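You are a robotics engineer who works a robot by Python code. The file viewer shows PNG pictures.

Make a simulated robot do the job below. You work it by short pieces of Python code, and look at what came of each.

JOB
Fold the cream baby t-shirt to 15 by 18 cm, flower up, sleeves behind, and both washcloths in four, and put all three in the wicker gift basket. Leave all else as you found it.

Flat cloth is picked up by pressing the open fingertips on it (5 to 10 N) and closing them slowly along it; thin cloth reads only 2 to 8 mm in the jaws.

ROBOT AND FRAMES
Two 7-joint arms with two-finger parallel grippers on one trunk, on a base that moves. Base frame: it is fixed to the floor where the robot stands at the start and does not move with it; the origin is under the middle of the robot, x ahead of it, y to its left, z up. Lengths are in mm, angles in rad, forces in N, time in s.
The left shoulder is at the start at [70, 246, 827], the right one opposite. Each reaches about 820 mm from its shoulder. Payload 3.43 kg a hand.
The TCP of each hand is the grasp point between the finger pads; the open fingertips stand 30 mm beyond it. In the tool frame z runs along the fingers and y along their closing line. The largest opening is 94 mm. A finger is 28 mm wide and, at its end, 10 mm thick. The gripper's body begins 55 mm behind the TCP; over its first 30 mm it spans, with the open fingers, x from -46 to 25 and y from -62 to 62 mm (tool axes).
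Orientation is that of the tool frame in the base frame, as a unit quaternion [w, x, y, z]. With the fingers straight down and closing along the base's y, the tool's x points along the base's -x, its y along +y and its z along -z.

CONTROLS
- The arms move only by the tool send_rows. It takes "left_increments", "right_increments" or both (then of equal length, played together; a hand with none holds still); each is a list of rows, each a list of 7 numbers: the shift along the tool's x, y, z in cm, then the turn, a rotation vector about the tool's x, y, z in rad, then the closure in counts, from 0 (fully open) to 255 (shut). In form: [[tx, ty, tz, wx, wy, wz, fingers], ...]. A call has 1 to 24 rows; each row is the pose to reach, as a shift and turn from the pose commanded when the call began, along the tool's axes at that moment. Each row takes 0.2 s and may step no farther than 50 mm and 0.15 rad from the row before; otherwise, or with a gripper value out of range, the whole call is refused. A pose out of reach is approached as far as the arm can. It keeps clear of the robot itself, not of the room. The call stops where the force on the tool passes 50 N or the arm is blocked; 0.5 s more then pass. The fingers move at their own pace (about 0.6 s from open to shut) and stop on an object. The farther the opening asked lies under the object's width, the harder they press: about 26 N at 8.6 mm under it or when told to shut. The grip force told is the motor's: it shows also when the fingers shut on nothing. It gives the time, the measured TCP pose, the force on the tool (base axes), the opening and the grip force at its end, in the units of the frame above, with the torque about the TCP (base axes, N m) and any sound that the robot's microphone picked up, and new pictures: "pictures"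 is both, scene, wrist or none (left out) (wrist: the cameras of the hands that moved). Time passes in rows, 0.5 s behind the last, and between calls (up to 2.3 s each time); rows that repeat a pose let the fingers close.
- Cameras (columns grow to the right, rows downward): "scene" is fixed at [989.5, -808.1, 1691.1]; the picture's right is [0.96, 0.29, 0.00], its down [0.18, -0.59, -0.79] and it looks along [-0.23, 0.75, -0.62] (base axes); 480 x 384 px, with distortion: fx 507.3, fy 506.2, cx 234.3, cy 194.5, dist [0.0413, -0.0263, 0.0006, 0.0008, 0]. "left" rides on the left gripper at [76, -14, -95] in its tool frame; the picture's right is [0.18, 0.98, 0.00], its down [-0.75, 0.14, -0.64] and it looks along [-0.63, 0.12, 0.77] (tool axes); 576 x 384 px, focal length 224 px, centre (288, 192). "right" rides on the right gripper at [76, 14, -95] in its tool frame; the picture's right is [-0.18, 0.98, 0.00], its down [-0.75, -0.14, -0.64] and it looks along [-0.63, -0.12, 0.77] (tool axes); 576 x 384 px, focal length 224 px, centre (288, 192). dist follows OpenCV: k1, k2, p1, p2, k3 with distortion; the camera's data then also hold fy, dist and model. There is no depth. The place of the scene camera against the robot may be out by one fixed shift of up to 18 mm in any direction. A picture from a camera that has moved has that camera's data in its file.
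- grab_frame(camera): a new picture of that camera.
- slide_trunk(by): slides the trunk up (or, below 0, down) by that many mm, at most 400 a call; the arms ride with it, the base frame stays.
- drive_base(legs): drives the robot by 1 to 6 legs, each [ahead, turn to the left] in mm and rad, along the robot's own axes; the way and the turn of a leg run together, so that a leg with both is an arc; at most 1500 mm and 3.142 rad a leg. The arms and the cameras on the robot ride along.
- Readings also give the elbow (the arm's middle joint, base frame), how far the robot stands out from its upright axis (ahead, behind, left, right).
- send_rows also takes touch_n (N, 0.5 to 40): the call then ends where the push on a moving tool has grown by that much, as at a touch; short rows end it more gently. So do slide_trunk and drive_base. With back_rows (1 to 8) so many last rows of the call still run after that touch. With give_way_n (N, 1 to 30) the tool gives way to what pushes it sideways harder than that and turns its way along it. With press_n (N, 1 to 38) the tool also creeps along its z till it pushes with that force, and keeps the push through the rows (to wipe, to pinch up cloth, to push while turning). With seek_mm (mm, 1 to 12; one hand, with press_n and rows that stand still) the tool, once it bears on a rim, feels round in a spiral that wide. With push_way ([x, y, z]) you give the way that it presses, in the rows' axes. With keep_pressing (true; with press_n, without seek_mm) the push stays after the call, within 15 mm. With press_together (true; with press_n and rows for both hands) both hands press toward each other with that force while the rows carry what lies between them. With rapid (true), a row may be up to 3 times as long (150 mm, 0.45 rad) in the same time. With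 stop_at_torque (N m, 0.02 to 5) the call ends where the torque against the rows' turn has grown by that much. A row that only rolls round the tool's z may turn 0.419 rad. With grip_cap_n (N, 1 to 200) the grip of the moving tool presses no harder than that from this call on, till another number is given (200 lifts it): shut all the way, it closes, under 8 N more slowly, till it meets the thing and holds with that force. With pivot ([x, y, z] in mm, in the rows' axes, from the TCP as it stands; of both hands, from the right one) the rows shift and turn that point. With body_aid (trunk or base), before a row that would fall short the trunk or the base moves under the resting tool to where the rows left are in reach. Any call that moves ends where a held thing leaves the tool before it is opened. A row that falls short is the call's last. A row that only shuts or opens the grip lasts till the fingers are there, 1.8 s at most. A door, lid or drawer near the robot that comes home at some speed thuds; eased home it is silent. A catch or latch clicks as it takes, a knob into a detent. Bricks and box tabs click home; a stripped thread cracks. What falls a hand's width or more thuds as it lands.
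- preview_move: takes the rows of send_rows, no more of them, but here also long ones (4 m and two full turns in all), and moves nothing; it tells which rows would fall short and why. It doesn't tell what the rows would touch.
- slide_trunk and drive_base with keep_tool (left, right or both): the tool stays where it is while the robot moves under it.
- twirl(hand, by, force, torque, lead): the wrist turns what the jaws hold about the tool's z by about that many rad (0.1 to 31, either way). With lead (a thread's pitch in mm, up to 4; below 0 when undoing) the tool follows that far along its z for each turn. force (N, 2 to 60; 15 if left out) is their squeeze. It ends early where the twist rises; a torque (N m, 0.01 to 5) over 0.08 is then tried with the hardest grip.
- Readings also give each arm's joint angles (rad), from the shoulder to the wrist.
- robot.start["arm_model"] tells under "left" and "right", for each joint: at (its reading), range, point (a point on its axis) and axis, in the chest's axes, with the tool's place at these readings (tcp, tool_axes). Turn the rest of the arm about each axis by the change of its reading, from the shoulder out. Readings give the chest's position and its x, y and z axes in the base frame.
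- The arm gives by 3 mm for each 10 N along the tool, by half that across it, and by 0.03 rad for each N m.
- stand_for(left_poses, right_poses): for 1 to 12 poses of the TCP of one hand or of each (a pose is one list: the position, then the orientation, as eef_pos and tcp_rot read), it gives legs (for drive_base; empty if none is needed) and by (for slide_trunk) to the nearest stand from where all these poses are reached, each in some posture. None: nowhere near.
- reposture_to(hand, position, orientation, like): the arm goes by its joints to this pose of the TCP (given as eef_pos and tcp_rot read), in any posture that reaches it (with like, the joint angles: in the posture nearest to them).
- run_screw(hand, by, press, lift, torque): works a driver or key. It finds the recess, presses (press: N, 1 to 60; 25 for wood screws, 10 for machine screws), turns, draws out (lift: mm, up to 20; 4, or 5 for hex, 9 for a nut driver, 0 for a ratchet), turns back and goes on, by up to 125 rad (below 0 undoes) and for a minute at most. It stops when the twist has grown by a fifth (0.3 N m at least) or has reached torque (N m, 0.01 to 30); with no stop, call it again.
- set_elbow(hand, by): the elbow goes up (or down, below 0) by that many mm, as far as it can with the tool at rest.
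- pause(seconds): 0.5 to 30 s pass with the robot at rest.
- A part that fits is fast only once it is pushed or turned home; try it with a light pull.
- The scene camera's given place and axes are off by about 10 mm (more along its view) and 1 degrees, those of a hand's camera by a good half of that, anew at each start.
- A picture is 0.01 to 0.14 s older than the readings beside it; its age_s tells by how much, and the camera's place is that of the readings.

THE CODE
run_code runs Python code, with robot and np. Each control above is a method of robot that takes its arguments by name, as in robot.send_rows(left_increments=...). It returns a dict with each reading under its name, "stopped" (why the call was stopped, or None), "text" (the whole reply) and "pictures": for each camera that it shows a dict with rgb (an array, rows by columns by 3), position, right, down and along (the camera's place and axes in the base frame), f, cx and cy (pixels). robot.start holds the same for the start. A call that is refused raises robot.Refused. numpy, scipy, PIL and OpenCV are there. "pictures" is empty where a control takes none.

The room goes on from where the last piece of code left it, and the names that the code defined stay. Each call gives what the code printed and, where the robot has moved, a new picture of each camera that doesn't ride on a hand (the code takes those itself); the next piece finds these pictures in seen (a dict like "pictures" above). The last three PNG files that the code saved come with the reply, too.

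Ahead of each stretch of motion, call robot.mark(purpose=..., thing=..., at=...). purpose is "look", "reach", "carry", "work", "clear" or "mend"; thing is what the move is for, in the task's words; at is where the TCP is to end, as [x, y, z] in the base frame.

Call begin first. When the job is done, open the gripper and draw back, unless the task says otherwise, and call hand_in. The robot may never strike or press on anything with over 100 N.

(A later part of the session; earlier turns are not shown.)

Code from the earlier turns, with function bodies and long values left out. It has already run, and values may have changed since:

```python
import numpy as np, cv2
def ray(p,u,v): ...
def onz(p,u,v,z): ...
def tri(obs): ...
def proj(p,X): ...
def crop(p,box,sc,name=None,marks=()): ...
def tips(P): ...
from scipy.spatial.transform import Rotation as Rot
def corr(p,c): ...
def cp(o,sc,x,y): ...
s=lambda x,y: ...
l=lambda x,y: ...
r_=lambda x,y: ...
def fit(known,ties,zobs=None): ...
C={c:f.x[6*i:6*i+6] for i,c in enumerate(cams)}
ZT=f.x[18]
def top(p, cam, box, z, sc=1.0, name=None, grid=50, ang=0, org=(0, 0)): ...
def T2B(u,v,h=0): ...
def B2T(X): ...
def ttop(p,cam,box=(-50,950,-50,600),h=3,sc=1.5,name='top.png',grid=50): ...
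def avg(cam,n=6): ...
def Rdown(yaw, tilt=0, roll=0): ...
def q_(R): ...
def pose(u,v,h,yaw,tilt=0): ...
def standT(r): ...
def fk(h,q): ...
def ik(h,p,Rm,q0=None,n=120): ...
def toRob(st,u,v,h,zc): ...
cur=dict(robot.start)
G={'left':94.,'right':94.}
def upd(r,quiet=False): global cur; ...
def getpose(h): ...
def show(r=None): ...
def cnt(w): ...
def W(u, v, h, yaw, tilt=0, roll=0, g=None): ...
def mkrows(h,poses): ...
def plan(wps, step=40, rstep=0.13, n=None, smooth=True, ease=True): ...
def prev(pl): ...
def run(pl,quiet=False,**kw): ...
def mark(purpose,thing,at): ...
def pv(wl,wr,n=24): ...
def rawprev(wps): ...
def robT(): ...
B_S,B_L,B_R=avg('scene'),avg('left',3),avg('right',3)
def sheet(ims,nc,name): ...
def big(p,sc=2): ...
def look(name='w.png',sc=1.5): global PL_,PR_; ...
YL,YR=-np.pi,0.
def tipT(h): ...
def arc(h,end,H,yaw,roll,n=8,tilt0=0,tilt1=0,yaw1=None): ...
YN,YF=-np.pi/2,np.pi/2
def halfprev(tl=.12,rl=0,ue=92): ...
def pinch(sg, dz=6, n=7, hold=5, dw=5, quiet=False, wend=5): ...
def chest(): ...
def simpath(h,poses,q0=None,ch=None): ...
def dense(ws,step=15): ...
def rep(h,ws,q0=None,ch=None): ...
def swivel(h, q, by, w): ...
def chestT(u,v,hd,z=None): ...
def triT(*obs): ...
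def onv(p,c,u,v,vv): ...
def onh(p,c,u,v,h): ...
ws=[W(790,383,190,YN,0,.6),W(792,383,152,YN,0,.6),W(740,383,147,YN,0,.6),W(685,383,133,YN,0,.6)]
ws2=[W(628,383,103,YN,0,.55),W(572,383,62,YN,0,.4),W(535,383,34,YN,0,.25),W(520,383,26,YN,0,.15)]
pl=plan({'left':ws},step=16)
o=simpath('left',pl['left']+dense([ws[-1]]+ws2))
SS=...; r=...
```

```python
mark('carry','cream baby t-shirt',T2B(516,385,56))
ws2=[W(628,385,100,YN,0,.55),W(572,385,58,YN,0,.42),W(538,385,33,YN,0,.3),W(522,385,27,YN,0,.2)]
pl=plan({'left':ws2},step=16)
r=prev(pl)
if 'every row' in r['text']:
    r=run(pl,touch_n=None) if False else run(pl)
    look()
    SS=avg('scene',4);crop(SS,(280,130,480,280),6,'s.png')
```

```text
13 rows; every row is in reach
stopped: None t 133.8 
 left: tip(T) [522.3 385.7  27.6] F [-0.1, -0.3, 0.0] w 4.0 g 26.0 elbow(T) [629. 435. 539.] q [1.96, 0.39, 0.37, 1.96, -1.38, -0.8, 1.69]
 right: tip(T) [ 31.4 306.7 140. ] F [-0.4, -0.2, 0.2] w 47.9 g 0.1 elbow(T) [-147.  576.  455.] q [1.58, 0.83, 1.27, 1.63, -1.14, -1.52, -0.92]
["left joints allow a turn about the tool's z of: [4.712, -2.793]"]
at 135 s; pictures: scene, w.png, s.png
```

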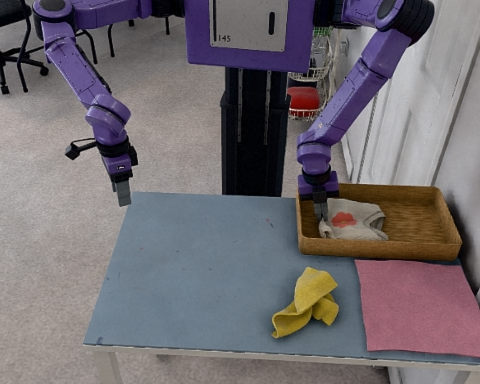

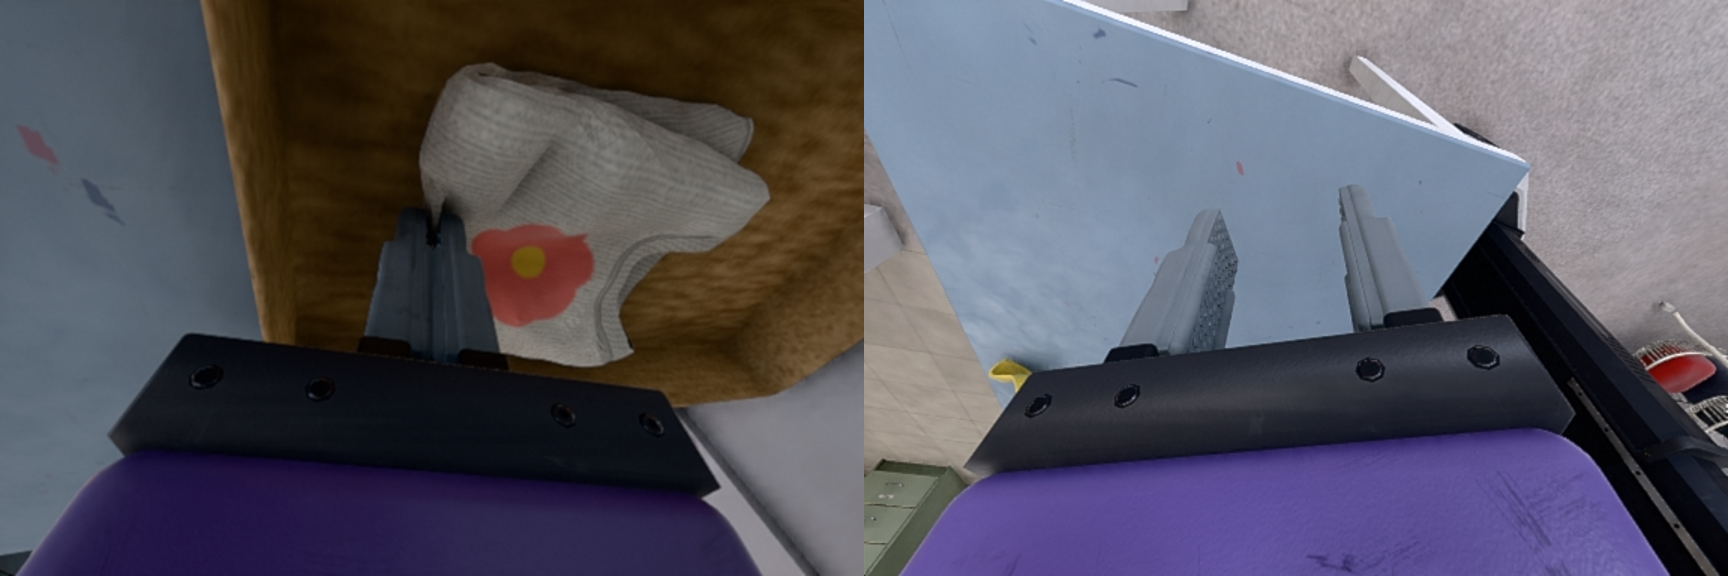

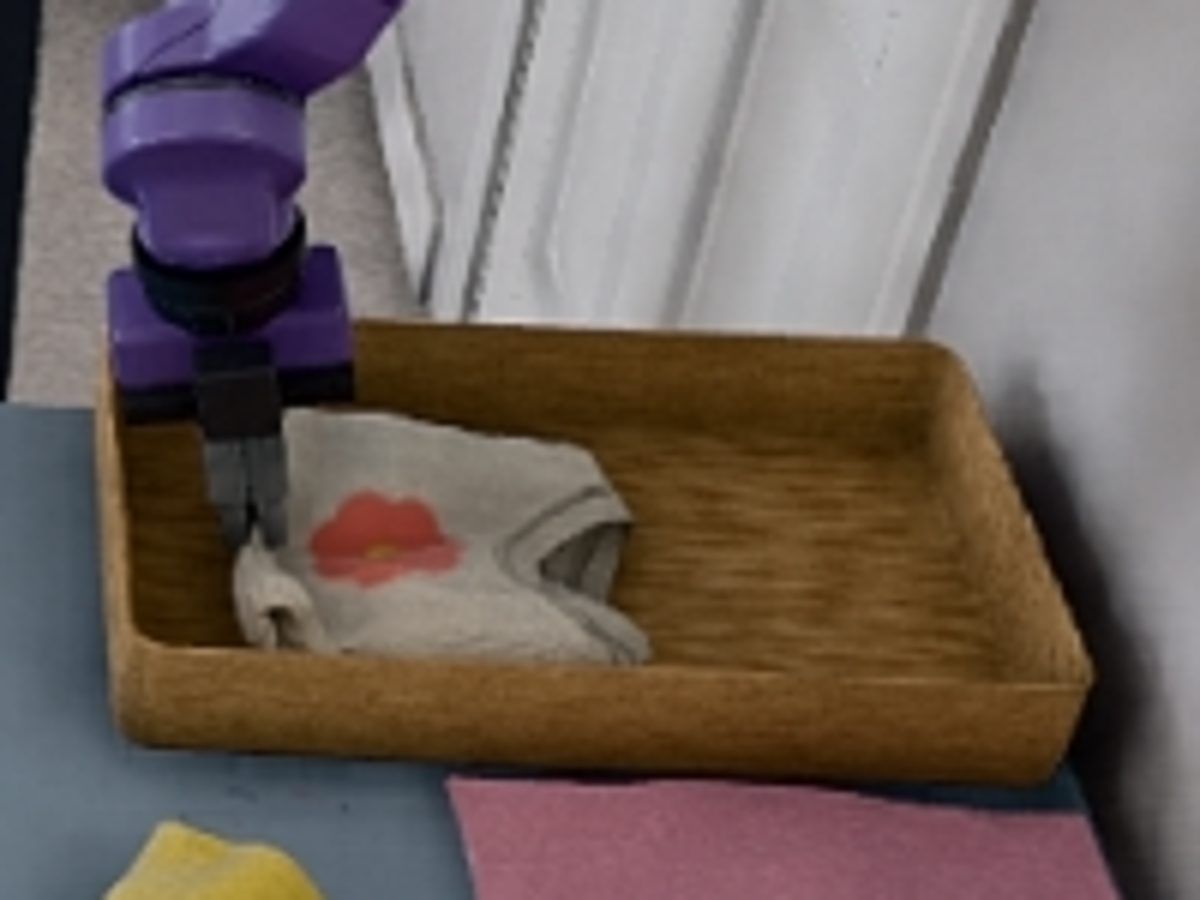

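```python
mark('clear','cream baby t-shirt',T2B(530,370,170))
r=run(plan({'left':[W(508,385,27,YN,0,.05,g=36),W(505,385,50,YN,0,0),W(520,380,110,YN,0,0),W(545,365,150,YN,0,0,g=50)]},step=14))
look()
SS=avg('scene',4);bx=(450,850,260,500)
sheet([ttop(PL_,'left',bx,25,2.5,None,25),ttop(SS,'scene',bx,25,2.5,None,25),crop(SS,(280,150,480,270),5)],2,'top.png')
```

```text
stopped: None t 138.8 
 left: tip(T) [545.7 364.8 149.2] F [-0.5, -0.8, -0.3] w 51.1 g 0.1 elbow(T) [741. 521. 596.] q [2.39, 0.79, 0.3, 2.14, -1.09, -0.93, 1.26]
 right: tip(T) [ 31.4 306.7 140.1] F [-0.5, -0.6, 0.2] w 47.9 g 0.1 elbow(T) [-147.  576.  455.] q [1.58, 0.83, 1.27, 1.63, -1.14, -1.52, -0.92]
["left joints allow a turn about the tool's z of: [4.363, -3.491]"]
at 139 s; pictures: scene, w.png, top.png
```

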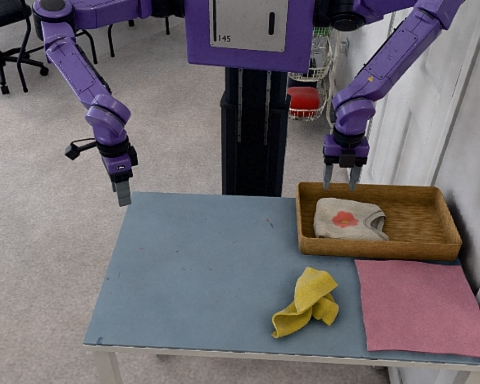

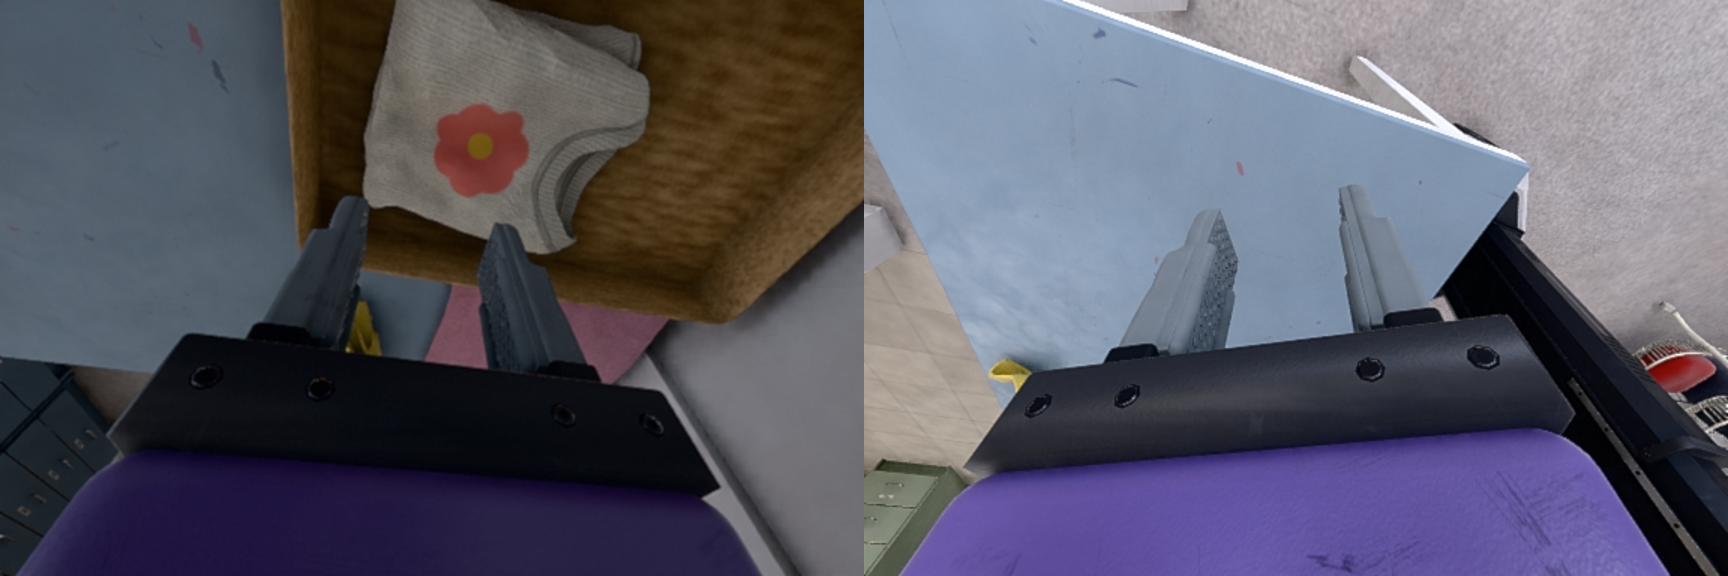

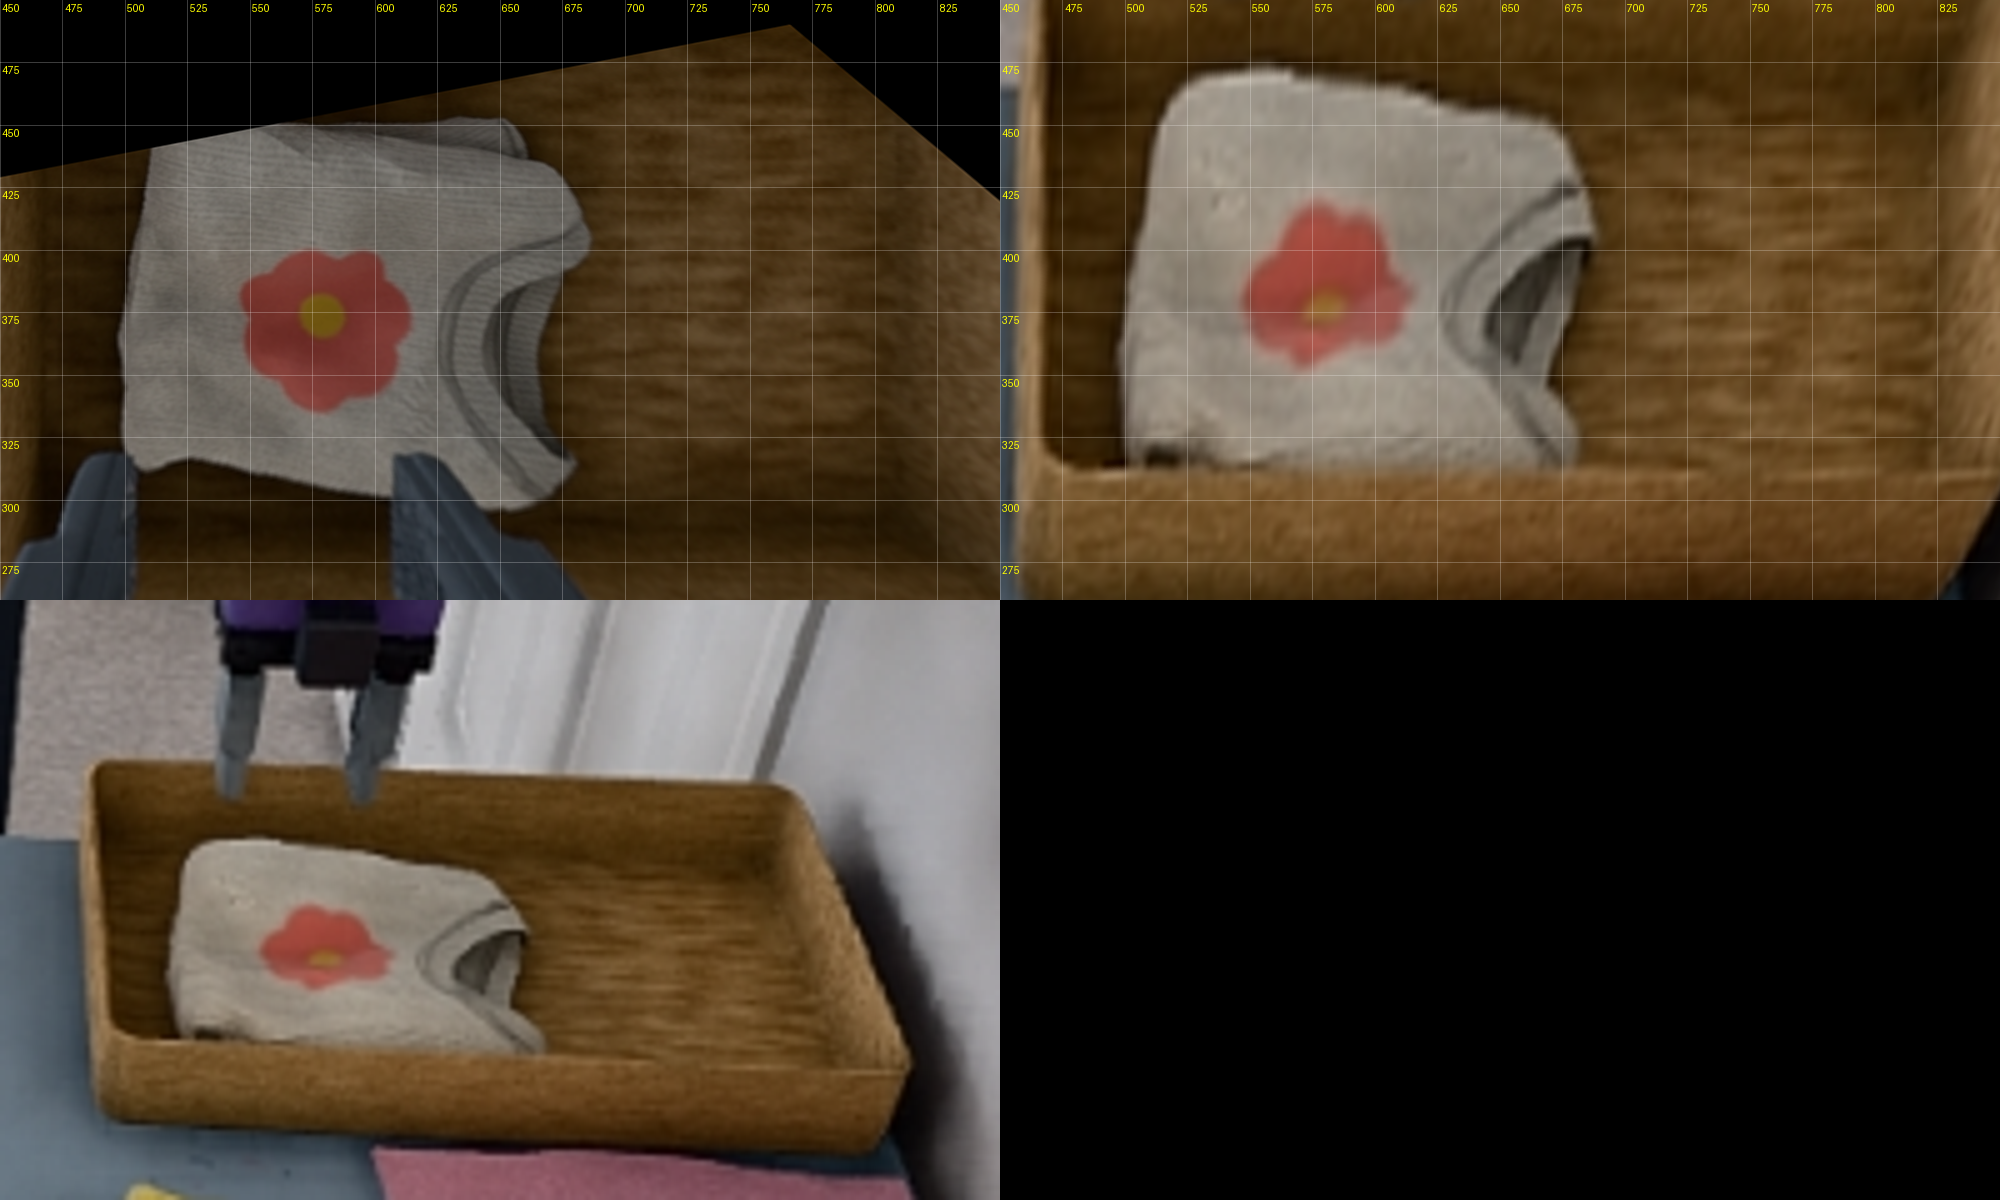

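```python
sheet([crop(SS,(262,258,350,345),10),crop(B_R,(265,35,425,205),5)],2,'y.png')
```

```text
at 139 s; pictures: y.png
```

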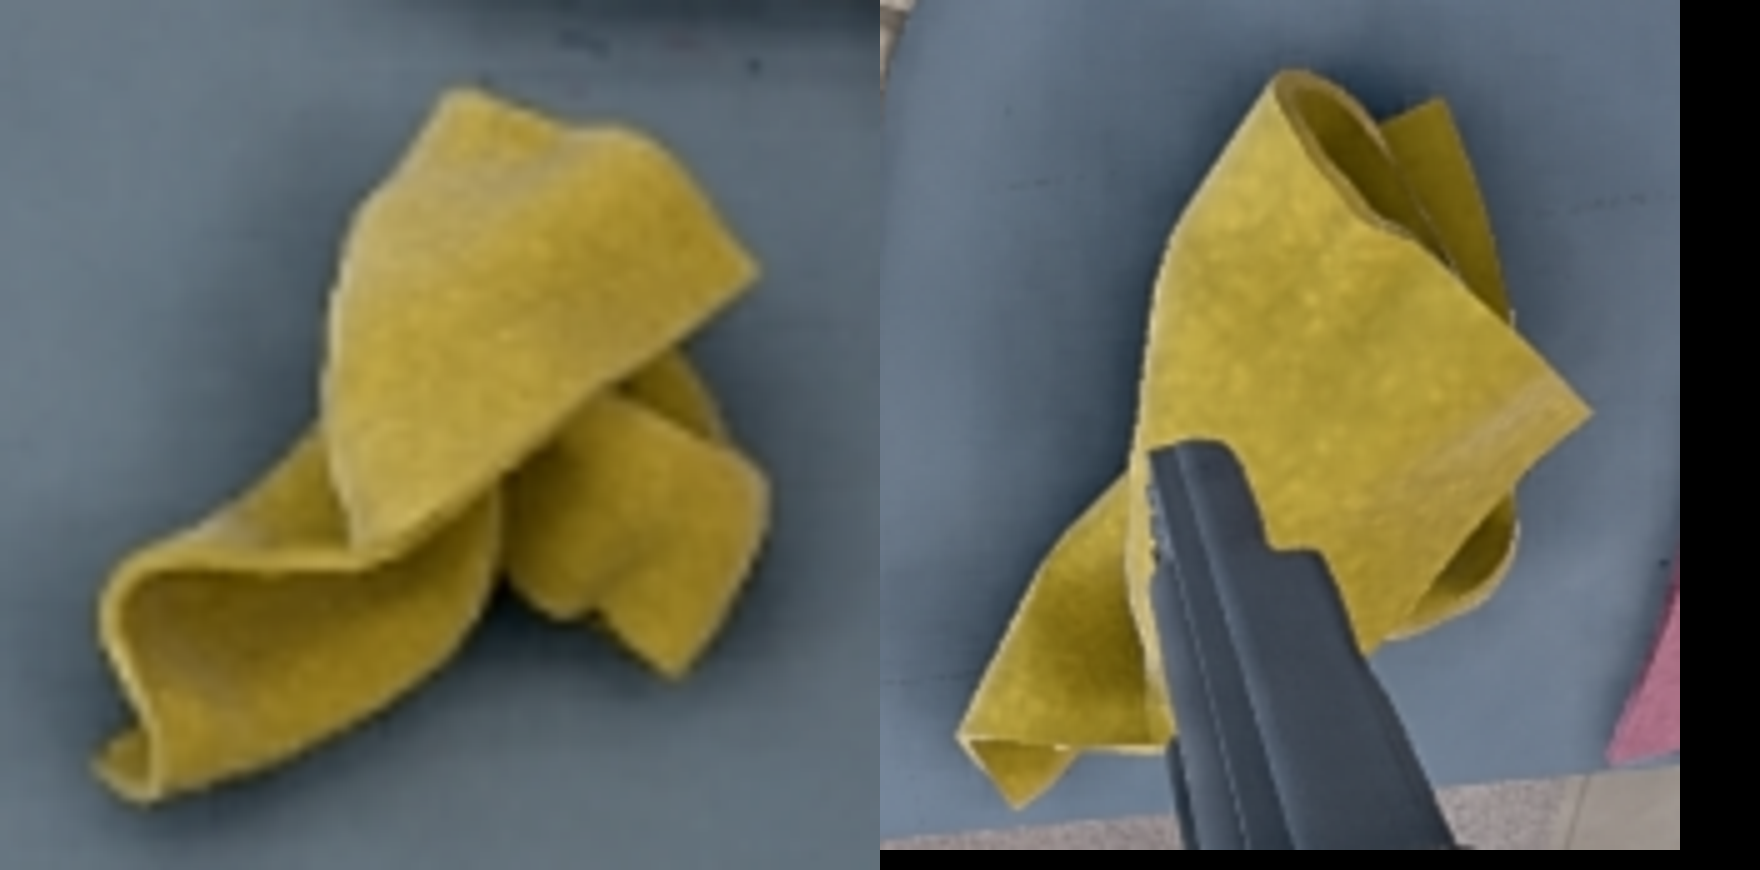

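```python
sy=lambda x,y:(SS,'scene',*cp((262,258),10,x,y))
ry=lambda x,y:(B_R,'right',*cp((265,35),5,x-880,y))
for nm,a,b in [('A',(760,268),(1593,412)),('loop top',(460,88),(1277,80)),('kink',(610,128),(1385,228)),('leftlobe top',(125,575),(958,738)),('leftlobe bottom',(150,800),(1017,808)),('right lobe',(768,490),(1510,560))]:
    print(nm,triT(sy(*a),ry(*b)))
print('D',onh(*ry(1443,97),3),'B',onh(*sy(675,683),3),'C',onh(*sy(92,765),3),onh(*sy(92,765),15), 'bend',onh(*sy(365,555),40))
```

```text
A (array([532., 143.,  49.]), [0.8, 0.8])
loop top (array([471., 206.,  34.]), [1.9, 1.9])
kink (array([496., 182.,  46.]), [8.3, 8.3])
leftlobe top (array([392.,  65.,  33.]), [1.4, 1.4])
leftlobe bottom (array([401.,  22.,  15.]), [1.5, 1.5])
right lobe (array([531.,  98.,  29.]), [1.4, 1.4])
D [509. 193.   3.] B [513.  66.   3.] C [388.  39.   3.] [388.  30.  15.] bend [444.  68.  40.]
at 139 s; pictures: none, as the robot has not moved
```

```python
def move_frame(w,chA,chB):
    # the pose that w (valid for chest chB) has while the chest is still at chA
    Rr=Rot.from_matrix(chA[1]@chB[1].T);return (chA[0]+Rr.apply(w[0]-chB[0]),Rr*w[1],w[2])
zc=cur['chest position'][2]
for dzt in (0,-60):
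    print('=== trunk',dzt)
    chN=chestT(351,625,-1.41,zc+dzt);ch0=chest()
    Lw=[W(535,150,140,YL),W(512,143,35,YL),W(480,170,200,YL),W(415,320,290,YL),W(415,320,240,YL),W(415,95,15,YL,0,-.2),W(415,95,3,YL),W(415,200,120,YL,0,.2),W(415,295,22,YL,0,.4),W(420,255,80,YN),W(420,255,3,YN),W(315,255,120,YN,0,.2),W(230,255,30,YN,0,.2),W(215,255,3,YN),W(300,255,200,YN),W(600,300,210,YL+.5),W(755,420,200,YL,0,-.5),W(755,440,120,YL,0,-.5),W(755,345,30,YL,0,-.3)]
    Rw=[W(370,60,110,YR),W(395,45,3,YR),W(300,130,200,YR),W(205,320,290,YR),W(205,320,240,YR),W(205,95,15,YR,0,.2),W(205,95,3,YR),W(205,200,120,YR,0,-.2),W(205,295,22,YR,0,-.4),W(400,200,100,YR),W(615,140,3,YR,.6),W(220,195,3,YR,.3)]
    for h,ws in (('left',Lw),('right',Rw)):
        p,R=getpose(h);o=simpath(h,dense([(p,R,None),move_frame(ws[0],ch0,chN)]));print(h,'ready',o[-1][0],max(x[1] for x in o),round(max(x[2][0] for x in o)))
        rep(h,ws,o[-1][0],chN)
```

```text
=== trunk 0
left ready [ 1.86  0.45  0.92  1.68 -0.99 -1.22 -0.31] 0.0005403139253385155 738
[512. 143.  35.] q [ 1.62  0.29  0.89  1.46 -1.14 -1.07 -0.34] err 0.001 elbow [710. 324. 456.] max u 745
[480. 170. 200.] q [ 1.99  0.37  0.99  1.76 -0.86 -1.31 -0.17] err 0.001 elbow [727. 350. 559.] max u 727
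[415. 320. 290.] q [ 2.32  0.36  1.15  2.2  -0.66 -1.32  0.2 ] err 0.002 elbow [714. 396. 643.] max u 728
[415. 320. 240.] q [ 2.23  0.3   1.08  2.21 -0.83 -1.2   0.23] err 0.001 elbow [702. 375. 625.] max u 711
[415.  95.  15.] q [ 1.29 -0.25  1.01  0.47 -0.69 -1.53 -0.61] err 0.002 elbow [553. 324. 371.] max u 700
[415.  95.   3.] q [ 1.43 -0.1   0.9   0.92 -0.94 -1.14 -0.46] err 0.000 elbow [598. 310. 404.] max u 598
[415. 200. 120.] q [ 2.02  0.05  0.79  1.87 -1.3  -0.87  0.2 ] err 0.002 elbow [642. 327. 568.] max u 642
[415. 295.  22.] q [ 1.81 -0.17  0.63  2.07 -2.07 -1.02  1.16] err 0.000 elbow [584. 308. 505.] max u 635
[420. 255.  80.] q [ 1.87  0.1   0.81  1.87 -1.19 -0.94  1.68] err 0.000 elbow [658. 317. 529.] max u 658
[420. 255.   3.] q [ 1.69  0.02  0.73  1.71 -1.33 -0.84  1.69] err 0.001 elbow [638. 306. 473.] max u 654
[315. 255. 120.] q [ 1.88 -0.3   0.97  1.52 -0.82 -1.33  1.82] err 0.002 elbow [539. 320. 527.] max u 629
[230. 255.  30.] q [ 0.93 -0.37  1.52  0.96 -1.58 -1.98  1.94] err 0.110 elbow [507. 369. 306.] max u 529
[215. 255.   3.] q [ 0.86 -0.32  1.56  1.05 -1.74 -1.72  1.79] err 0.051 elbow [521. 377. 289.] max u 521
[300. 255. 200.] q [ 1.21  0.01  1.74  1.69 -1.13 -2.21  2.23] err 0.002 elbow [624. 322. 365.] max u 624
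[600. 300. 210.] q [ 0.75  1.    2.3   2.35 -1.   -2.34  0.79] err 0.002 elbow [856. 501. 347.] max u 856
[755. 420. 200.] q [ 0.42  1.57  2.5   2.25 -0.61 -2.31 -0.18] err 0.002 elbow [896. 613. 455.] max u 896
[755. 440. 120.] q [ 0.29  1.54  2.37  2.21 -0.97 -2.02 -0.38] err 0.002 elbow [895. 613. 438.] max u 896
[755. 345.  30.] q [ 0.3   1.17  2.37  1.9  -1.34 -1.92 -0.52] err 0.001 elbow [870. 578. 342.] max u 894
right ready [ 1.55  0.31  1.21  1.28 -1.07 -1.43 -0.05] 0.0009617869848347648 -24
[395.  45.   3.] q [ 1.3   0.07  1.2   0.82 -1.15 -1.3  -0.26] err 0.002 elbow [170. 244. 372.] max u 170
[300. 130. 200.] q [ 1.81  0.67  1.17  1.83 -0.99 -1.53  0.14] err 0.002 elbow [  1. 255. 509.] max u 154
[205. 320. 290.] q [ 2.25  1.26  1.14  2.48 -0.71 -1.82  0.48] err 0.232 elbow [-129.  378.  523.] max u -8
[205. 320. 240.] q [ 2.11  1.26  1.05  2.48 -0.98 -1.72  0.46] err 0.274 elbow [-129.  371.  506.] max u -129
[205.  95.  15.] q [ 1.43  0.64  1.09  1.34 -1.01 -1.33 -0.4 ] err 0.205 elbow [  7. 253. 412.] max u 7
[205.  95.   3.] q [ 1.45  0.71  1.03  1.53 -1.35 -1.12 -0.24] err 0.000 elbow [-12. 260. 419.] max u 1
[205. 200. 120.] q [ 1.77  1.05  0.93  2.3  -1.66 -1.34  0.32] err 0.002 elbow [-91. 316. 476.] max u -21
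[205. 295.  22.] q [ 1.37  0.93  0.76  2.39 -2.43 -1.48  0.93] err 0.000 elbow [-69. 302. 403.] max u -69
[400. 200. 100.] q [ 1.52  0.37  1.22  1.75 -1.27 -1.45  0.42] err 0.000 elbow [ 87. 228. 438.] max u 87
[615. 140.   3.] q [ 1.03 -0.11  1.51  0.81 -1.42 -0.79 -0.42] err 0.002 elbow [217. 286. 313.] max u 217
[220. 195.   3.] q [ 1.19  1.07  1.25  1.92 -1.61 -0.9  -0.27] err 0.002 elbow [-94. 331. 392.] max u 200
=== trunk -60
left ready [ 1.98  0.48  0.96  1.72 -0.87 -1.34 -0.3 ] 0.00046058499975613134 738
[512. 143.  35.] q [ 1.75  0.34  0.92  1.57 -1.05 -1.16 -0.31] err 0.001 elbow [724. 332. 434.] max u 754
[480. 170. 200.] q [ 2.1   0.39  1.04  1.76 -0.72 -1.43 -0.17] err 0.001 elbow [731. 365. 527.] max u 732
[415. 320. 290.] q [ 2.43  0.4   1.22  2.15 -0.45 -1.45  0.17] err 0.002 elbow [721. 422. 605.] max u 733
[415. 320. 240.] q [ 2.35  0.36  1.16  2.19 -0.61 -1.32  0.18] err 0.001 elbow [713. 402. 590.] max u 719
[415.  95.  15.] q [ 1.49 -0.14  1.    0.76 -0.62 -1.54 -0.48] err 0.002 elbow [587. 308. 362.] max u 711
[415.  95.   3.] q [ 1.6  -0.04  0.92  1.09 -0.88 -1.19 -0.38] err 0.000 elbow [616. 305. 391.] max u 616
[415. 200. 120.] q [ 2.13  0.13  0.88  1.93 -1.14 -0.98  0.14] err 0.002 elbow [661. 346. 540.] max u 661
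[415. 295.  22.] q [ 2.02 -0.14  0.72  2.2  -1.93 -0.98  1.11] err 0.000 elbow [590. 324. 506.] max u 656
[420. 255.  80.] q [ 2.08  0.1   0.83  1.95 -0.98 -0.93  1.59] err 0.000 elbow [655. 337. 526.] max u 655
[420. 255.   3.] q [ 1.91 -0.    0.72  1.84 -1.15 -0.8   1.63] err 0.001 elbow [631. 316. 477.] max u 651
[315. 255. 120.] q [ 2.09 -0.29  1.    1.58 -0.62 -1.33  1.75] err 0.000 elbow [538. 339. 522.] max u 622
[230. 255.  30.] q [ 1.17 -0.37  1.45  1.11 -1.29 -2.01  2.06] err 0.047 elbow [512. 340. 297.] max u 528
[215. 255.   3.] q [ 1.08 -0.28  1.48  1.21 -1.49 -1.76  1.92] err 0.001 elbow [535. 344. 273.] max u 535
[300. 255. 200.] q [ 1.48  0.02  1.69  1.7  -0.93 -2.1   2.22] err 0.001 elbow [629. 306. 380.] max u 629
[600. 300. 210.] q [ 1.07  1.05  2.18  2.35 -0.75 -2.36  0.87] err 0.002 elbow [866. 483. 337.] max u 866
[755. 420. 200.] q [ 0.84  1.6   2.26  2.28 -0.28 -2.57  0.04] err 0.002 elbow [895. 619. 407.] max u 896
[755. 440. 120.] q [ 0.75  1.63  2.08  2.29 -0.74 -2.16 -0.29] err 0.002 elbow [895. 626. 405.] max u 895
[755. 345.  30.] q [ 0.69  1.34  2.04  2.02 -1.16 -1.9  -0.46] err 0.001 elbow [889. 572. 339.] max u 896
right ready [ 1.67  0.35  1.22  1.35 -0.96 -1.53 -0.  ] 0.0008085274509766313 -33
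[395.  45.   3.] q [ 1.44  0.16  1.2   1.02 -1.08 -1.38 -0.16] err 0.001 elbow [147. 231. 352.] max u 147
[300. 130. 200.] q [ 1.93  0.68  1.2   1.84 -0.84 -1.65  0.17] err 0.002 elbow [ -3. 263. 478.] max u 134
[205. 320. 290.] q [ 2.41  1.22  1.22  2.48 -0.42 -1.94  0.51] err 0.113 elbow [-125.  384.  489.] max u -12
[205. 320. 240.] q [ 2.29  1.25  1.14  2.48 -0.66 -1.84  0.49] err 0.217 elbow [-129.  380.  468.] max u -126
[205.  95.  15.] q [ 1.56  0.72  1.09  1.47 -0.95 -1.44 -0.32] err 0.170 elbow [-11. 257. 385.] max u -11
[205.  95.   3.] q [ 1.58  0.79  1.05  1.66 -1.27 -1.24 -0.19] err 0.000 elbow [-31. 267. 389.] max u -17
[205. 200. 120.] q [ 1.91  1.11  0.99  2.37 -1.45 -1.48  0.3 ] err 0.002 elbow [-103.  332.  436.] max u -39
[205. 295.  22.] q [ 1.55  1.03  0.75  2.48 -2.26 -1.56  0.89] err 0.146 elbow [-88. 314. 377.] max u -88
[400. 200. 100.] q [ 1.66  0.39  1.26  1.82 -1.12 -1.52  0.45] err 0.103 elbow [ 80. 229. 416.] max u 80
[615. 140.   3.] q [ 1.16 -0.01  1.49  1.04 -1.42 -0.86 -0.21] err 0.002 elbow [194. 262. 283.] max u 194
[220. 195.   3.] q [ 1.32  1.16  1.27  2.06 -1.5  -1.04 -0.22] err 0.002 elbow [-110.  343.  357.] max u 179
at 139 s; pictures: none, as the robot has not moved
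```

```python
chN=chestT(339,634,-1.47,zc);ch0=chest()
wl=move_frame(W(520,160,175,YL,g=64),ch0,chN);wr=move_frame(W(365,75,165,YR,g=50),ch0,chN)
pl=plan({'left':[wl],'right':[wr]},step=36)
o=simpath('left',pl['left']);print('max elbow u',max(x[2][0] for x in o),o[-1][2],o[-1][0])
o2=simpath('left',[W(520,160,175,YL)],o[-1][0],chN);print('elbow after drive',o2[-1][2])
r=prev(pl)
if 'every row' in r['text'] and max(x[2][0] for x in o)<750 and o2[-1][2][0]<745:
    mark('reach','yellow washcloth',T2B(512,143,65))
    r=run(pl)
    p=robT();a=np.arctan2(634-p[1],339-p[0]);d=np.hypot(634-p[1],339-p[0]);print(a,d)
    r=upd(robot.drive_base(legs=[[0,float(a-p[2])],[float(d),0]]));print(robT(),[l for l in r['text'].split('\n') if 'cut' in l or 'bump' in l])
    look(sc=2)
    SS=avg('scene',4)
```

```text
max elbow u 738.1626061127304 [661.27 446.61 546.25] [ 1.97  0.55  0.9   1.78 -0.94 -1.27 -0.27]
elbow after drive [745.37 357.49 546.31]
16 rows; every row is in reach
at 139 s; pictures: scene
```

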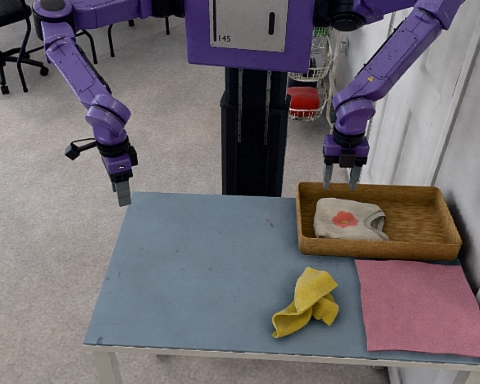

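```python
mark('reach','yellow washcloth',T2B(512,143,65))
r=run(pl,quiet=True)
r=upd(robot.set_elbow(hand='left',by=55))
o2=simpath('left',[W(520,160,175,YL)],None,chN);print('elbow after drive',o2[-1][2])
if o2[-1][2][0]<725:
    p=robT();a=np.arctan2(634-p[1],339-p[0]);d=np.hypot(634-p[1],339-p[0]);print(a,d)
    r=upd(robot.drive_base(legs=[[0,float(a-p[2])],[float(d),0]]));print(robT(),[l for l in r['text'].split('\n') if 'cut' in l or 'bump' in l])
    look(sc=1.7)
    SS=avg('scene',4)
```

```text
stopped: None t 143.8 
 left: tip(T) [397.8 303.7 174.2] F [0.0, 0.1, 0.1] w 63.0 g 0.1 elbow(T) [616. 456. 598.] q [2.17, 0.35, 0.63, 1.78, -0.74, -1.02, -0.46]
 right: tip(T) [228.1 255.9 164.6] F [-0.6, -0.4, 0.1] w 50.8 g 0.0 elbow(T) [ -1. 486. 474.] q [1.65, 0.23, 1.22, 1.27, -0.95, -1.52, -0.03]
elbow after drive [700.16 356.85 598.64]
-1.4698490584230484 175.72065076373826
stopped: None t 146.8 
 left: tip(T) [526.2 163.  174.7] F [0.1, -0.3, 0.6] w 63.0 g 0.0 elbow(T) [704. 359. 598.] q [2.17, 0.35, 0.63, 1.78, -0.74, -1.02, -0.46]
 right: tip(T) [371.5  77.8 165.5] F [-0.2, -0.4, -0.3] w 50.8 g 0.1 elbow(T) [ 98. 250. 474.] q [1.65, 0.23, 1.22, 1.26, -0.94, -1.53, -0.03]
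[344.45 641.36  -1.47] []
at 147 s; pictures: scene, w.png
```

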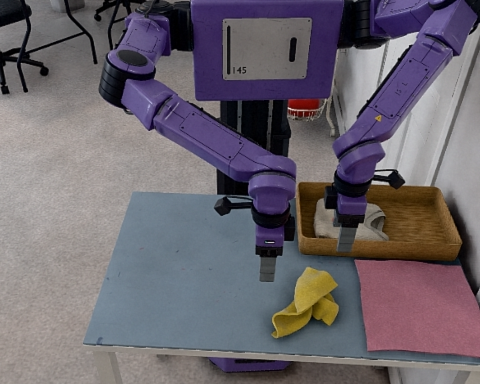

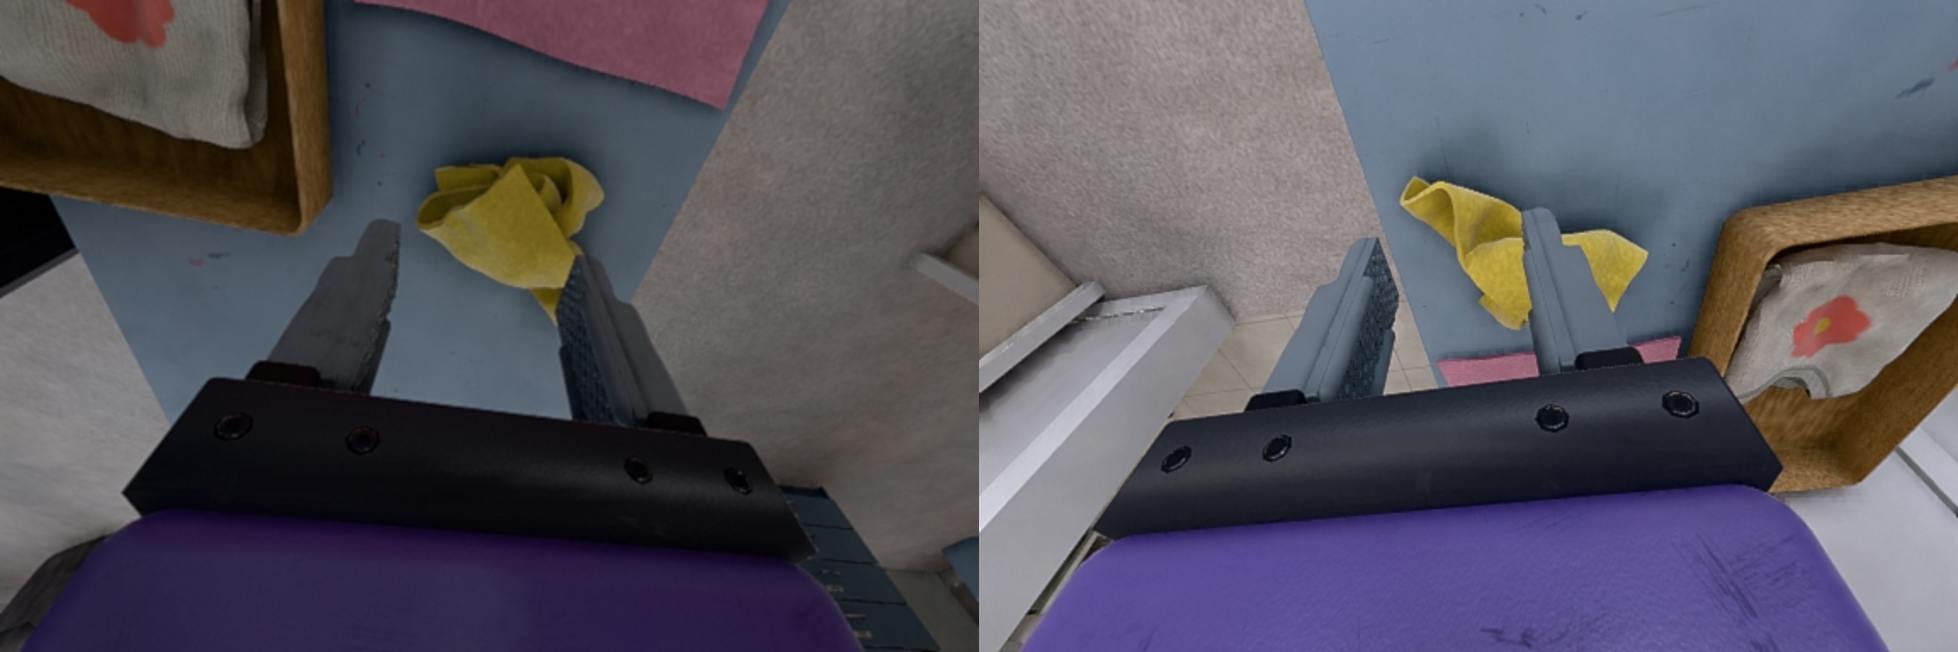

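```python
Y_L0,Y_R0=PL_,PR_
r=upd(robot.slide_trunk(by=-65))
PL_,PR_=avg('left',4),avg('right',4);SS=avg('scene',4)
sheet([crop(PL_,(215,50,385,200),5),crop(PR_,(215,60,415,210),5),crop(Y_R0,(225,85,325,160),8),crop(SS,(262,290,320,345),14)],2,'y.png')
```

```text
stopped: None t 148.2 
 left: tip(T) [526.7 162.  110.2] F [0.5, -0.6, 0.9] w 63.0 g 0.0 elbow(T) [704. 360. 534.] q [2.18, 0.35, 0.63, 1.78, -0.73, -1.02, -0.46]
 right: tip(T) [371.8  76.6 100.8] F [-0.5, -0.4, 0.3] w 50.8 g 0.1 elbow(T) [ 98. 251. 409.] q [1.65, 0.23, 1.23, 1.26, -0.94, -1.53, -0.03]
at 148 s; pictures: scene, y.png
```

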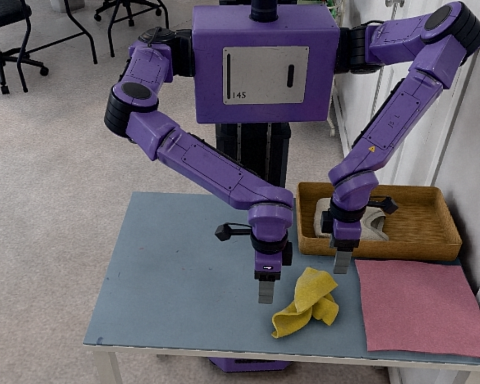

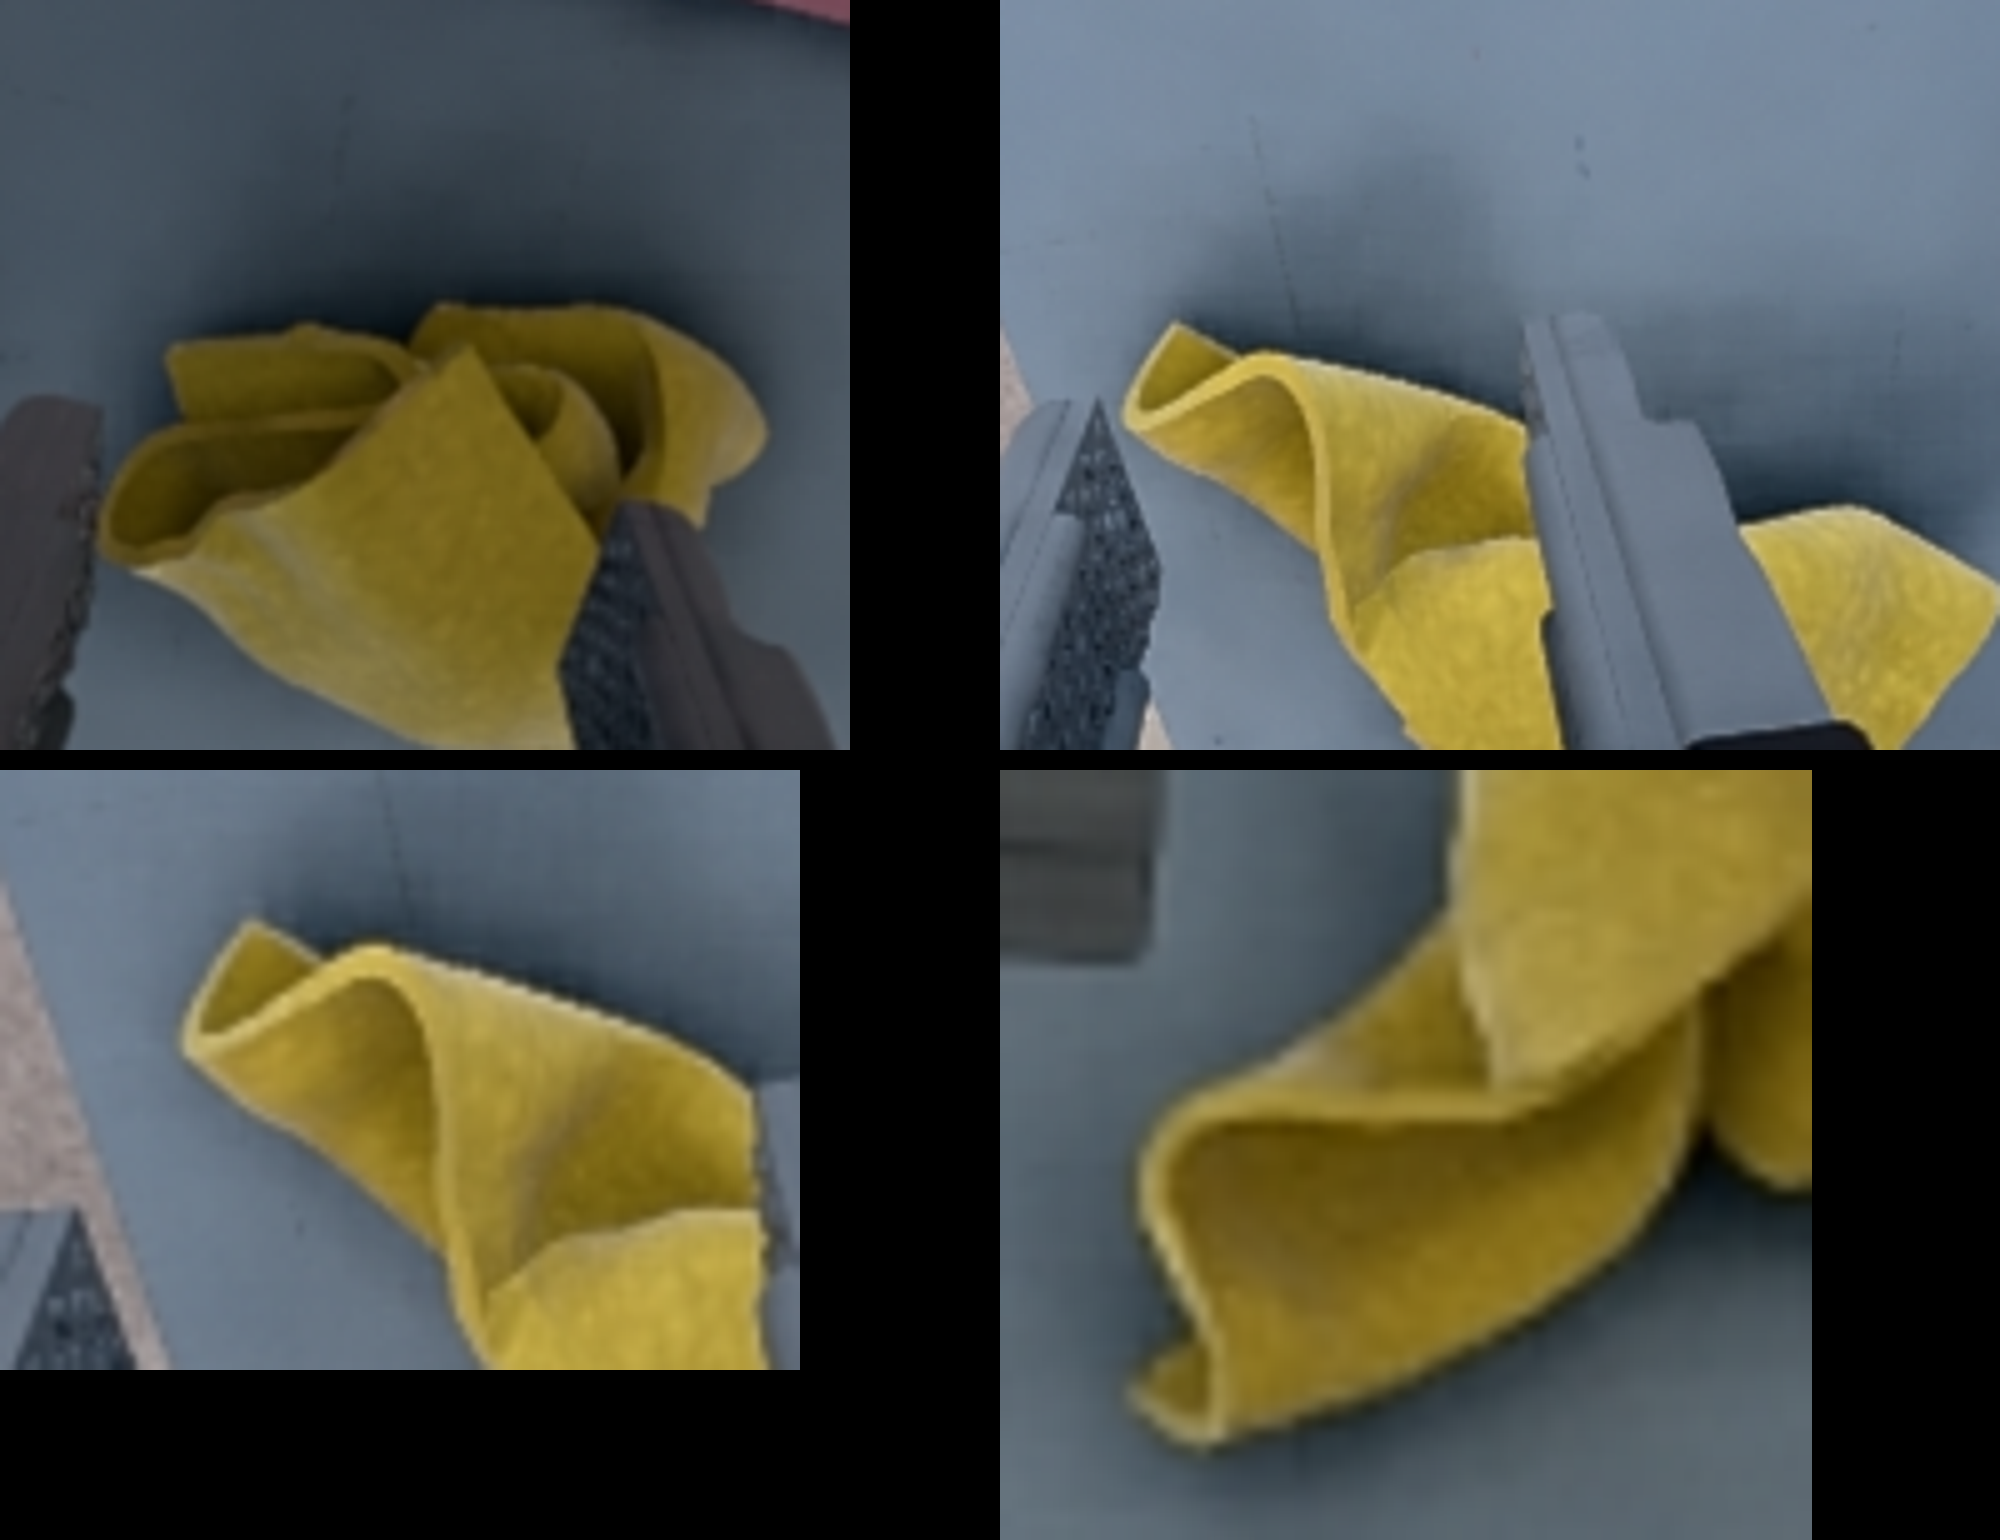

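```python
r1=lambda x,y:(PR_,'right',*cp((215,60),5,x-1000,y)); r0=lambda x,y:(Y_R0,'right',*cp((225,85),8,x,y-770)); s2=lambda x,y:(SS,'scene',*cp((262,290),14,x-1000,y-770)); l1=lambda x,y:(PL_,'left',*cp((215,50),5,x,y))
print('C',triT(r1(1177,322),r0(252,918),s2(1125,1392)))
print('F',triT(r1(1124,415),r0(185,1045),s2(1205,1448)))
print('top',triT(r1(1275,358),r0(380,952),s2(1175,1130)))
print('fold line',onh(*r1(1315,550),4),onh(*s2(1500,1320),4))
print('A',triT(l1(470,345),sy(760,268),ry(1593,412)))
print('A edges',onh(*l1(300,485),46),onh(*l1(598,545),46))
YC=np.pi/4
rawprev({'left':[W(514,142,70,YL),W(514,142,36,YL),W(480,170,150,YL),W(420,290,280,YL)],'right':[W(396,37,50,YC),W(396,37,1,YC),W(340,90,130,.4),W(225,290,280,0)]});
```

```text
C (array([389.,  39.,   4.]), [0.5, 1.4, 2.0])
F (array([403.,  25.,  13.]), [1.4, 2.8, 4.1])
top (array([391.,  62.,  33.]), [2.3, 1.2, 3.5])
fold line [451.  55.   4.] [444.  54.   4.]
A (array([533., 144.,  48.]), [1.7, 0.7, 1.8])
A edges [500. 170.  46.] [499. 111.  46.]
every row is in reach
at 148 s; pictures: scene
```

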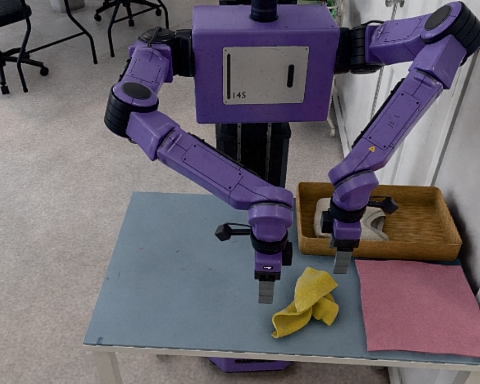

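```python
YC=.68
G['left'],G['right']=64.,50.
r=run(plan({'left':[W(521,143,75,YL),W(520,142,35,YL)],'right':[W(394,36,62,YC),W(396,35,12,YC)]},step=22))
look(sc=1.7)
```

```text
stopped: None t 150.4 
 left: tip(T) [519.9 142.4  34.6] F [-0.1, -0.4, 0.6] w 63.0 g 0.0 elbow(T) [683. 328. 482.] q [1.96, 0.26, 0.61, 1.6, -0.82, -0.91, -0.51]
 right: tip(T) [395.9  35.9  11.9] F [-0.2, 0.0, -0.1] w 50.8 g 0.1 elbow(T) [173. 264. 335.] q [1.39, -0.03, 1.29, 0.71, -1.05, -1.49, -0.96]
["left joints allow a turn about the tool's z of: [2.793, -3.665]", "right joints allow a turn about the tool's z of: [4.189, -2.094]"]
at 151 s; pictures: scene, w.png
```

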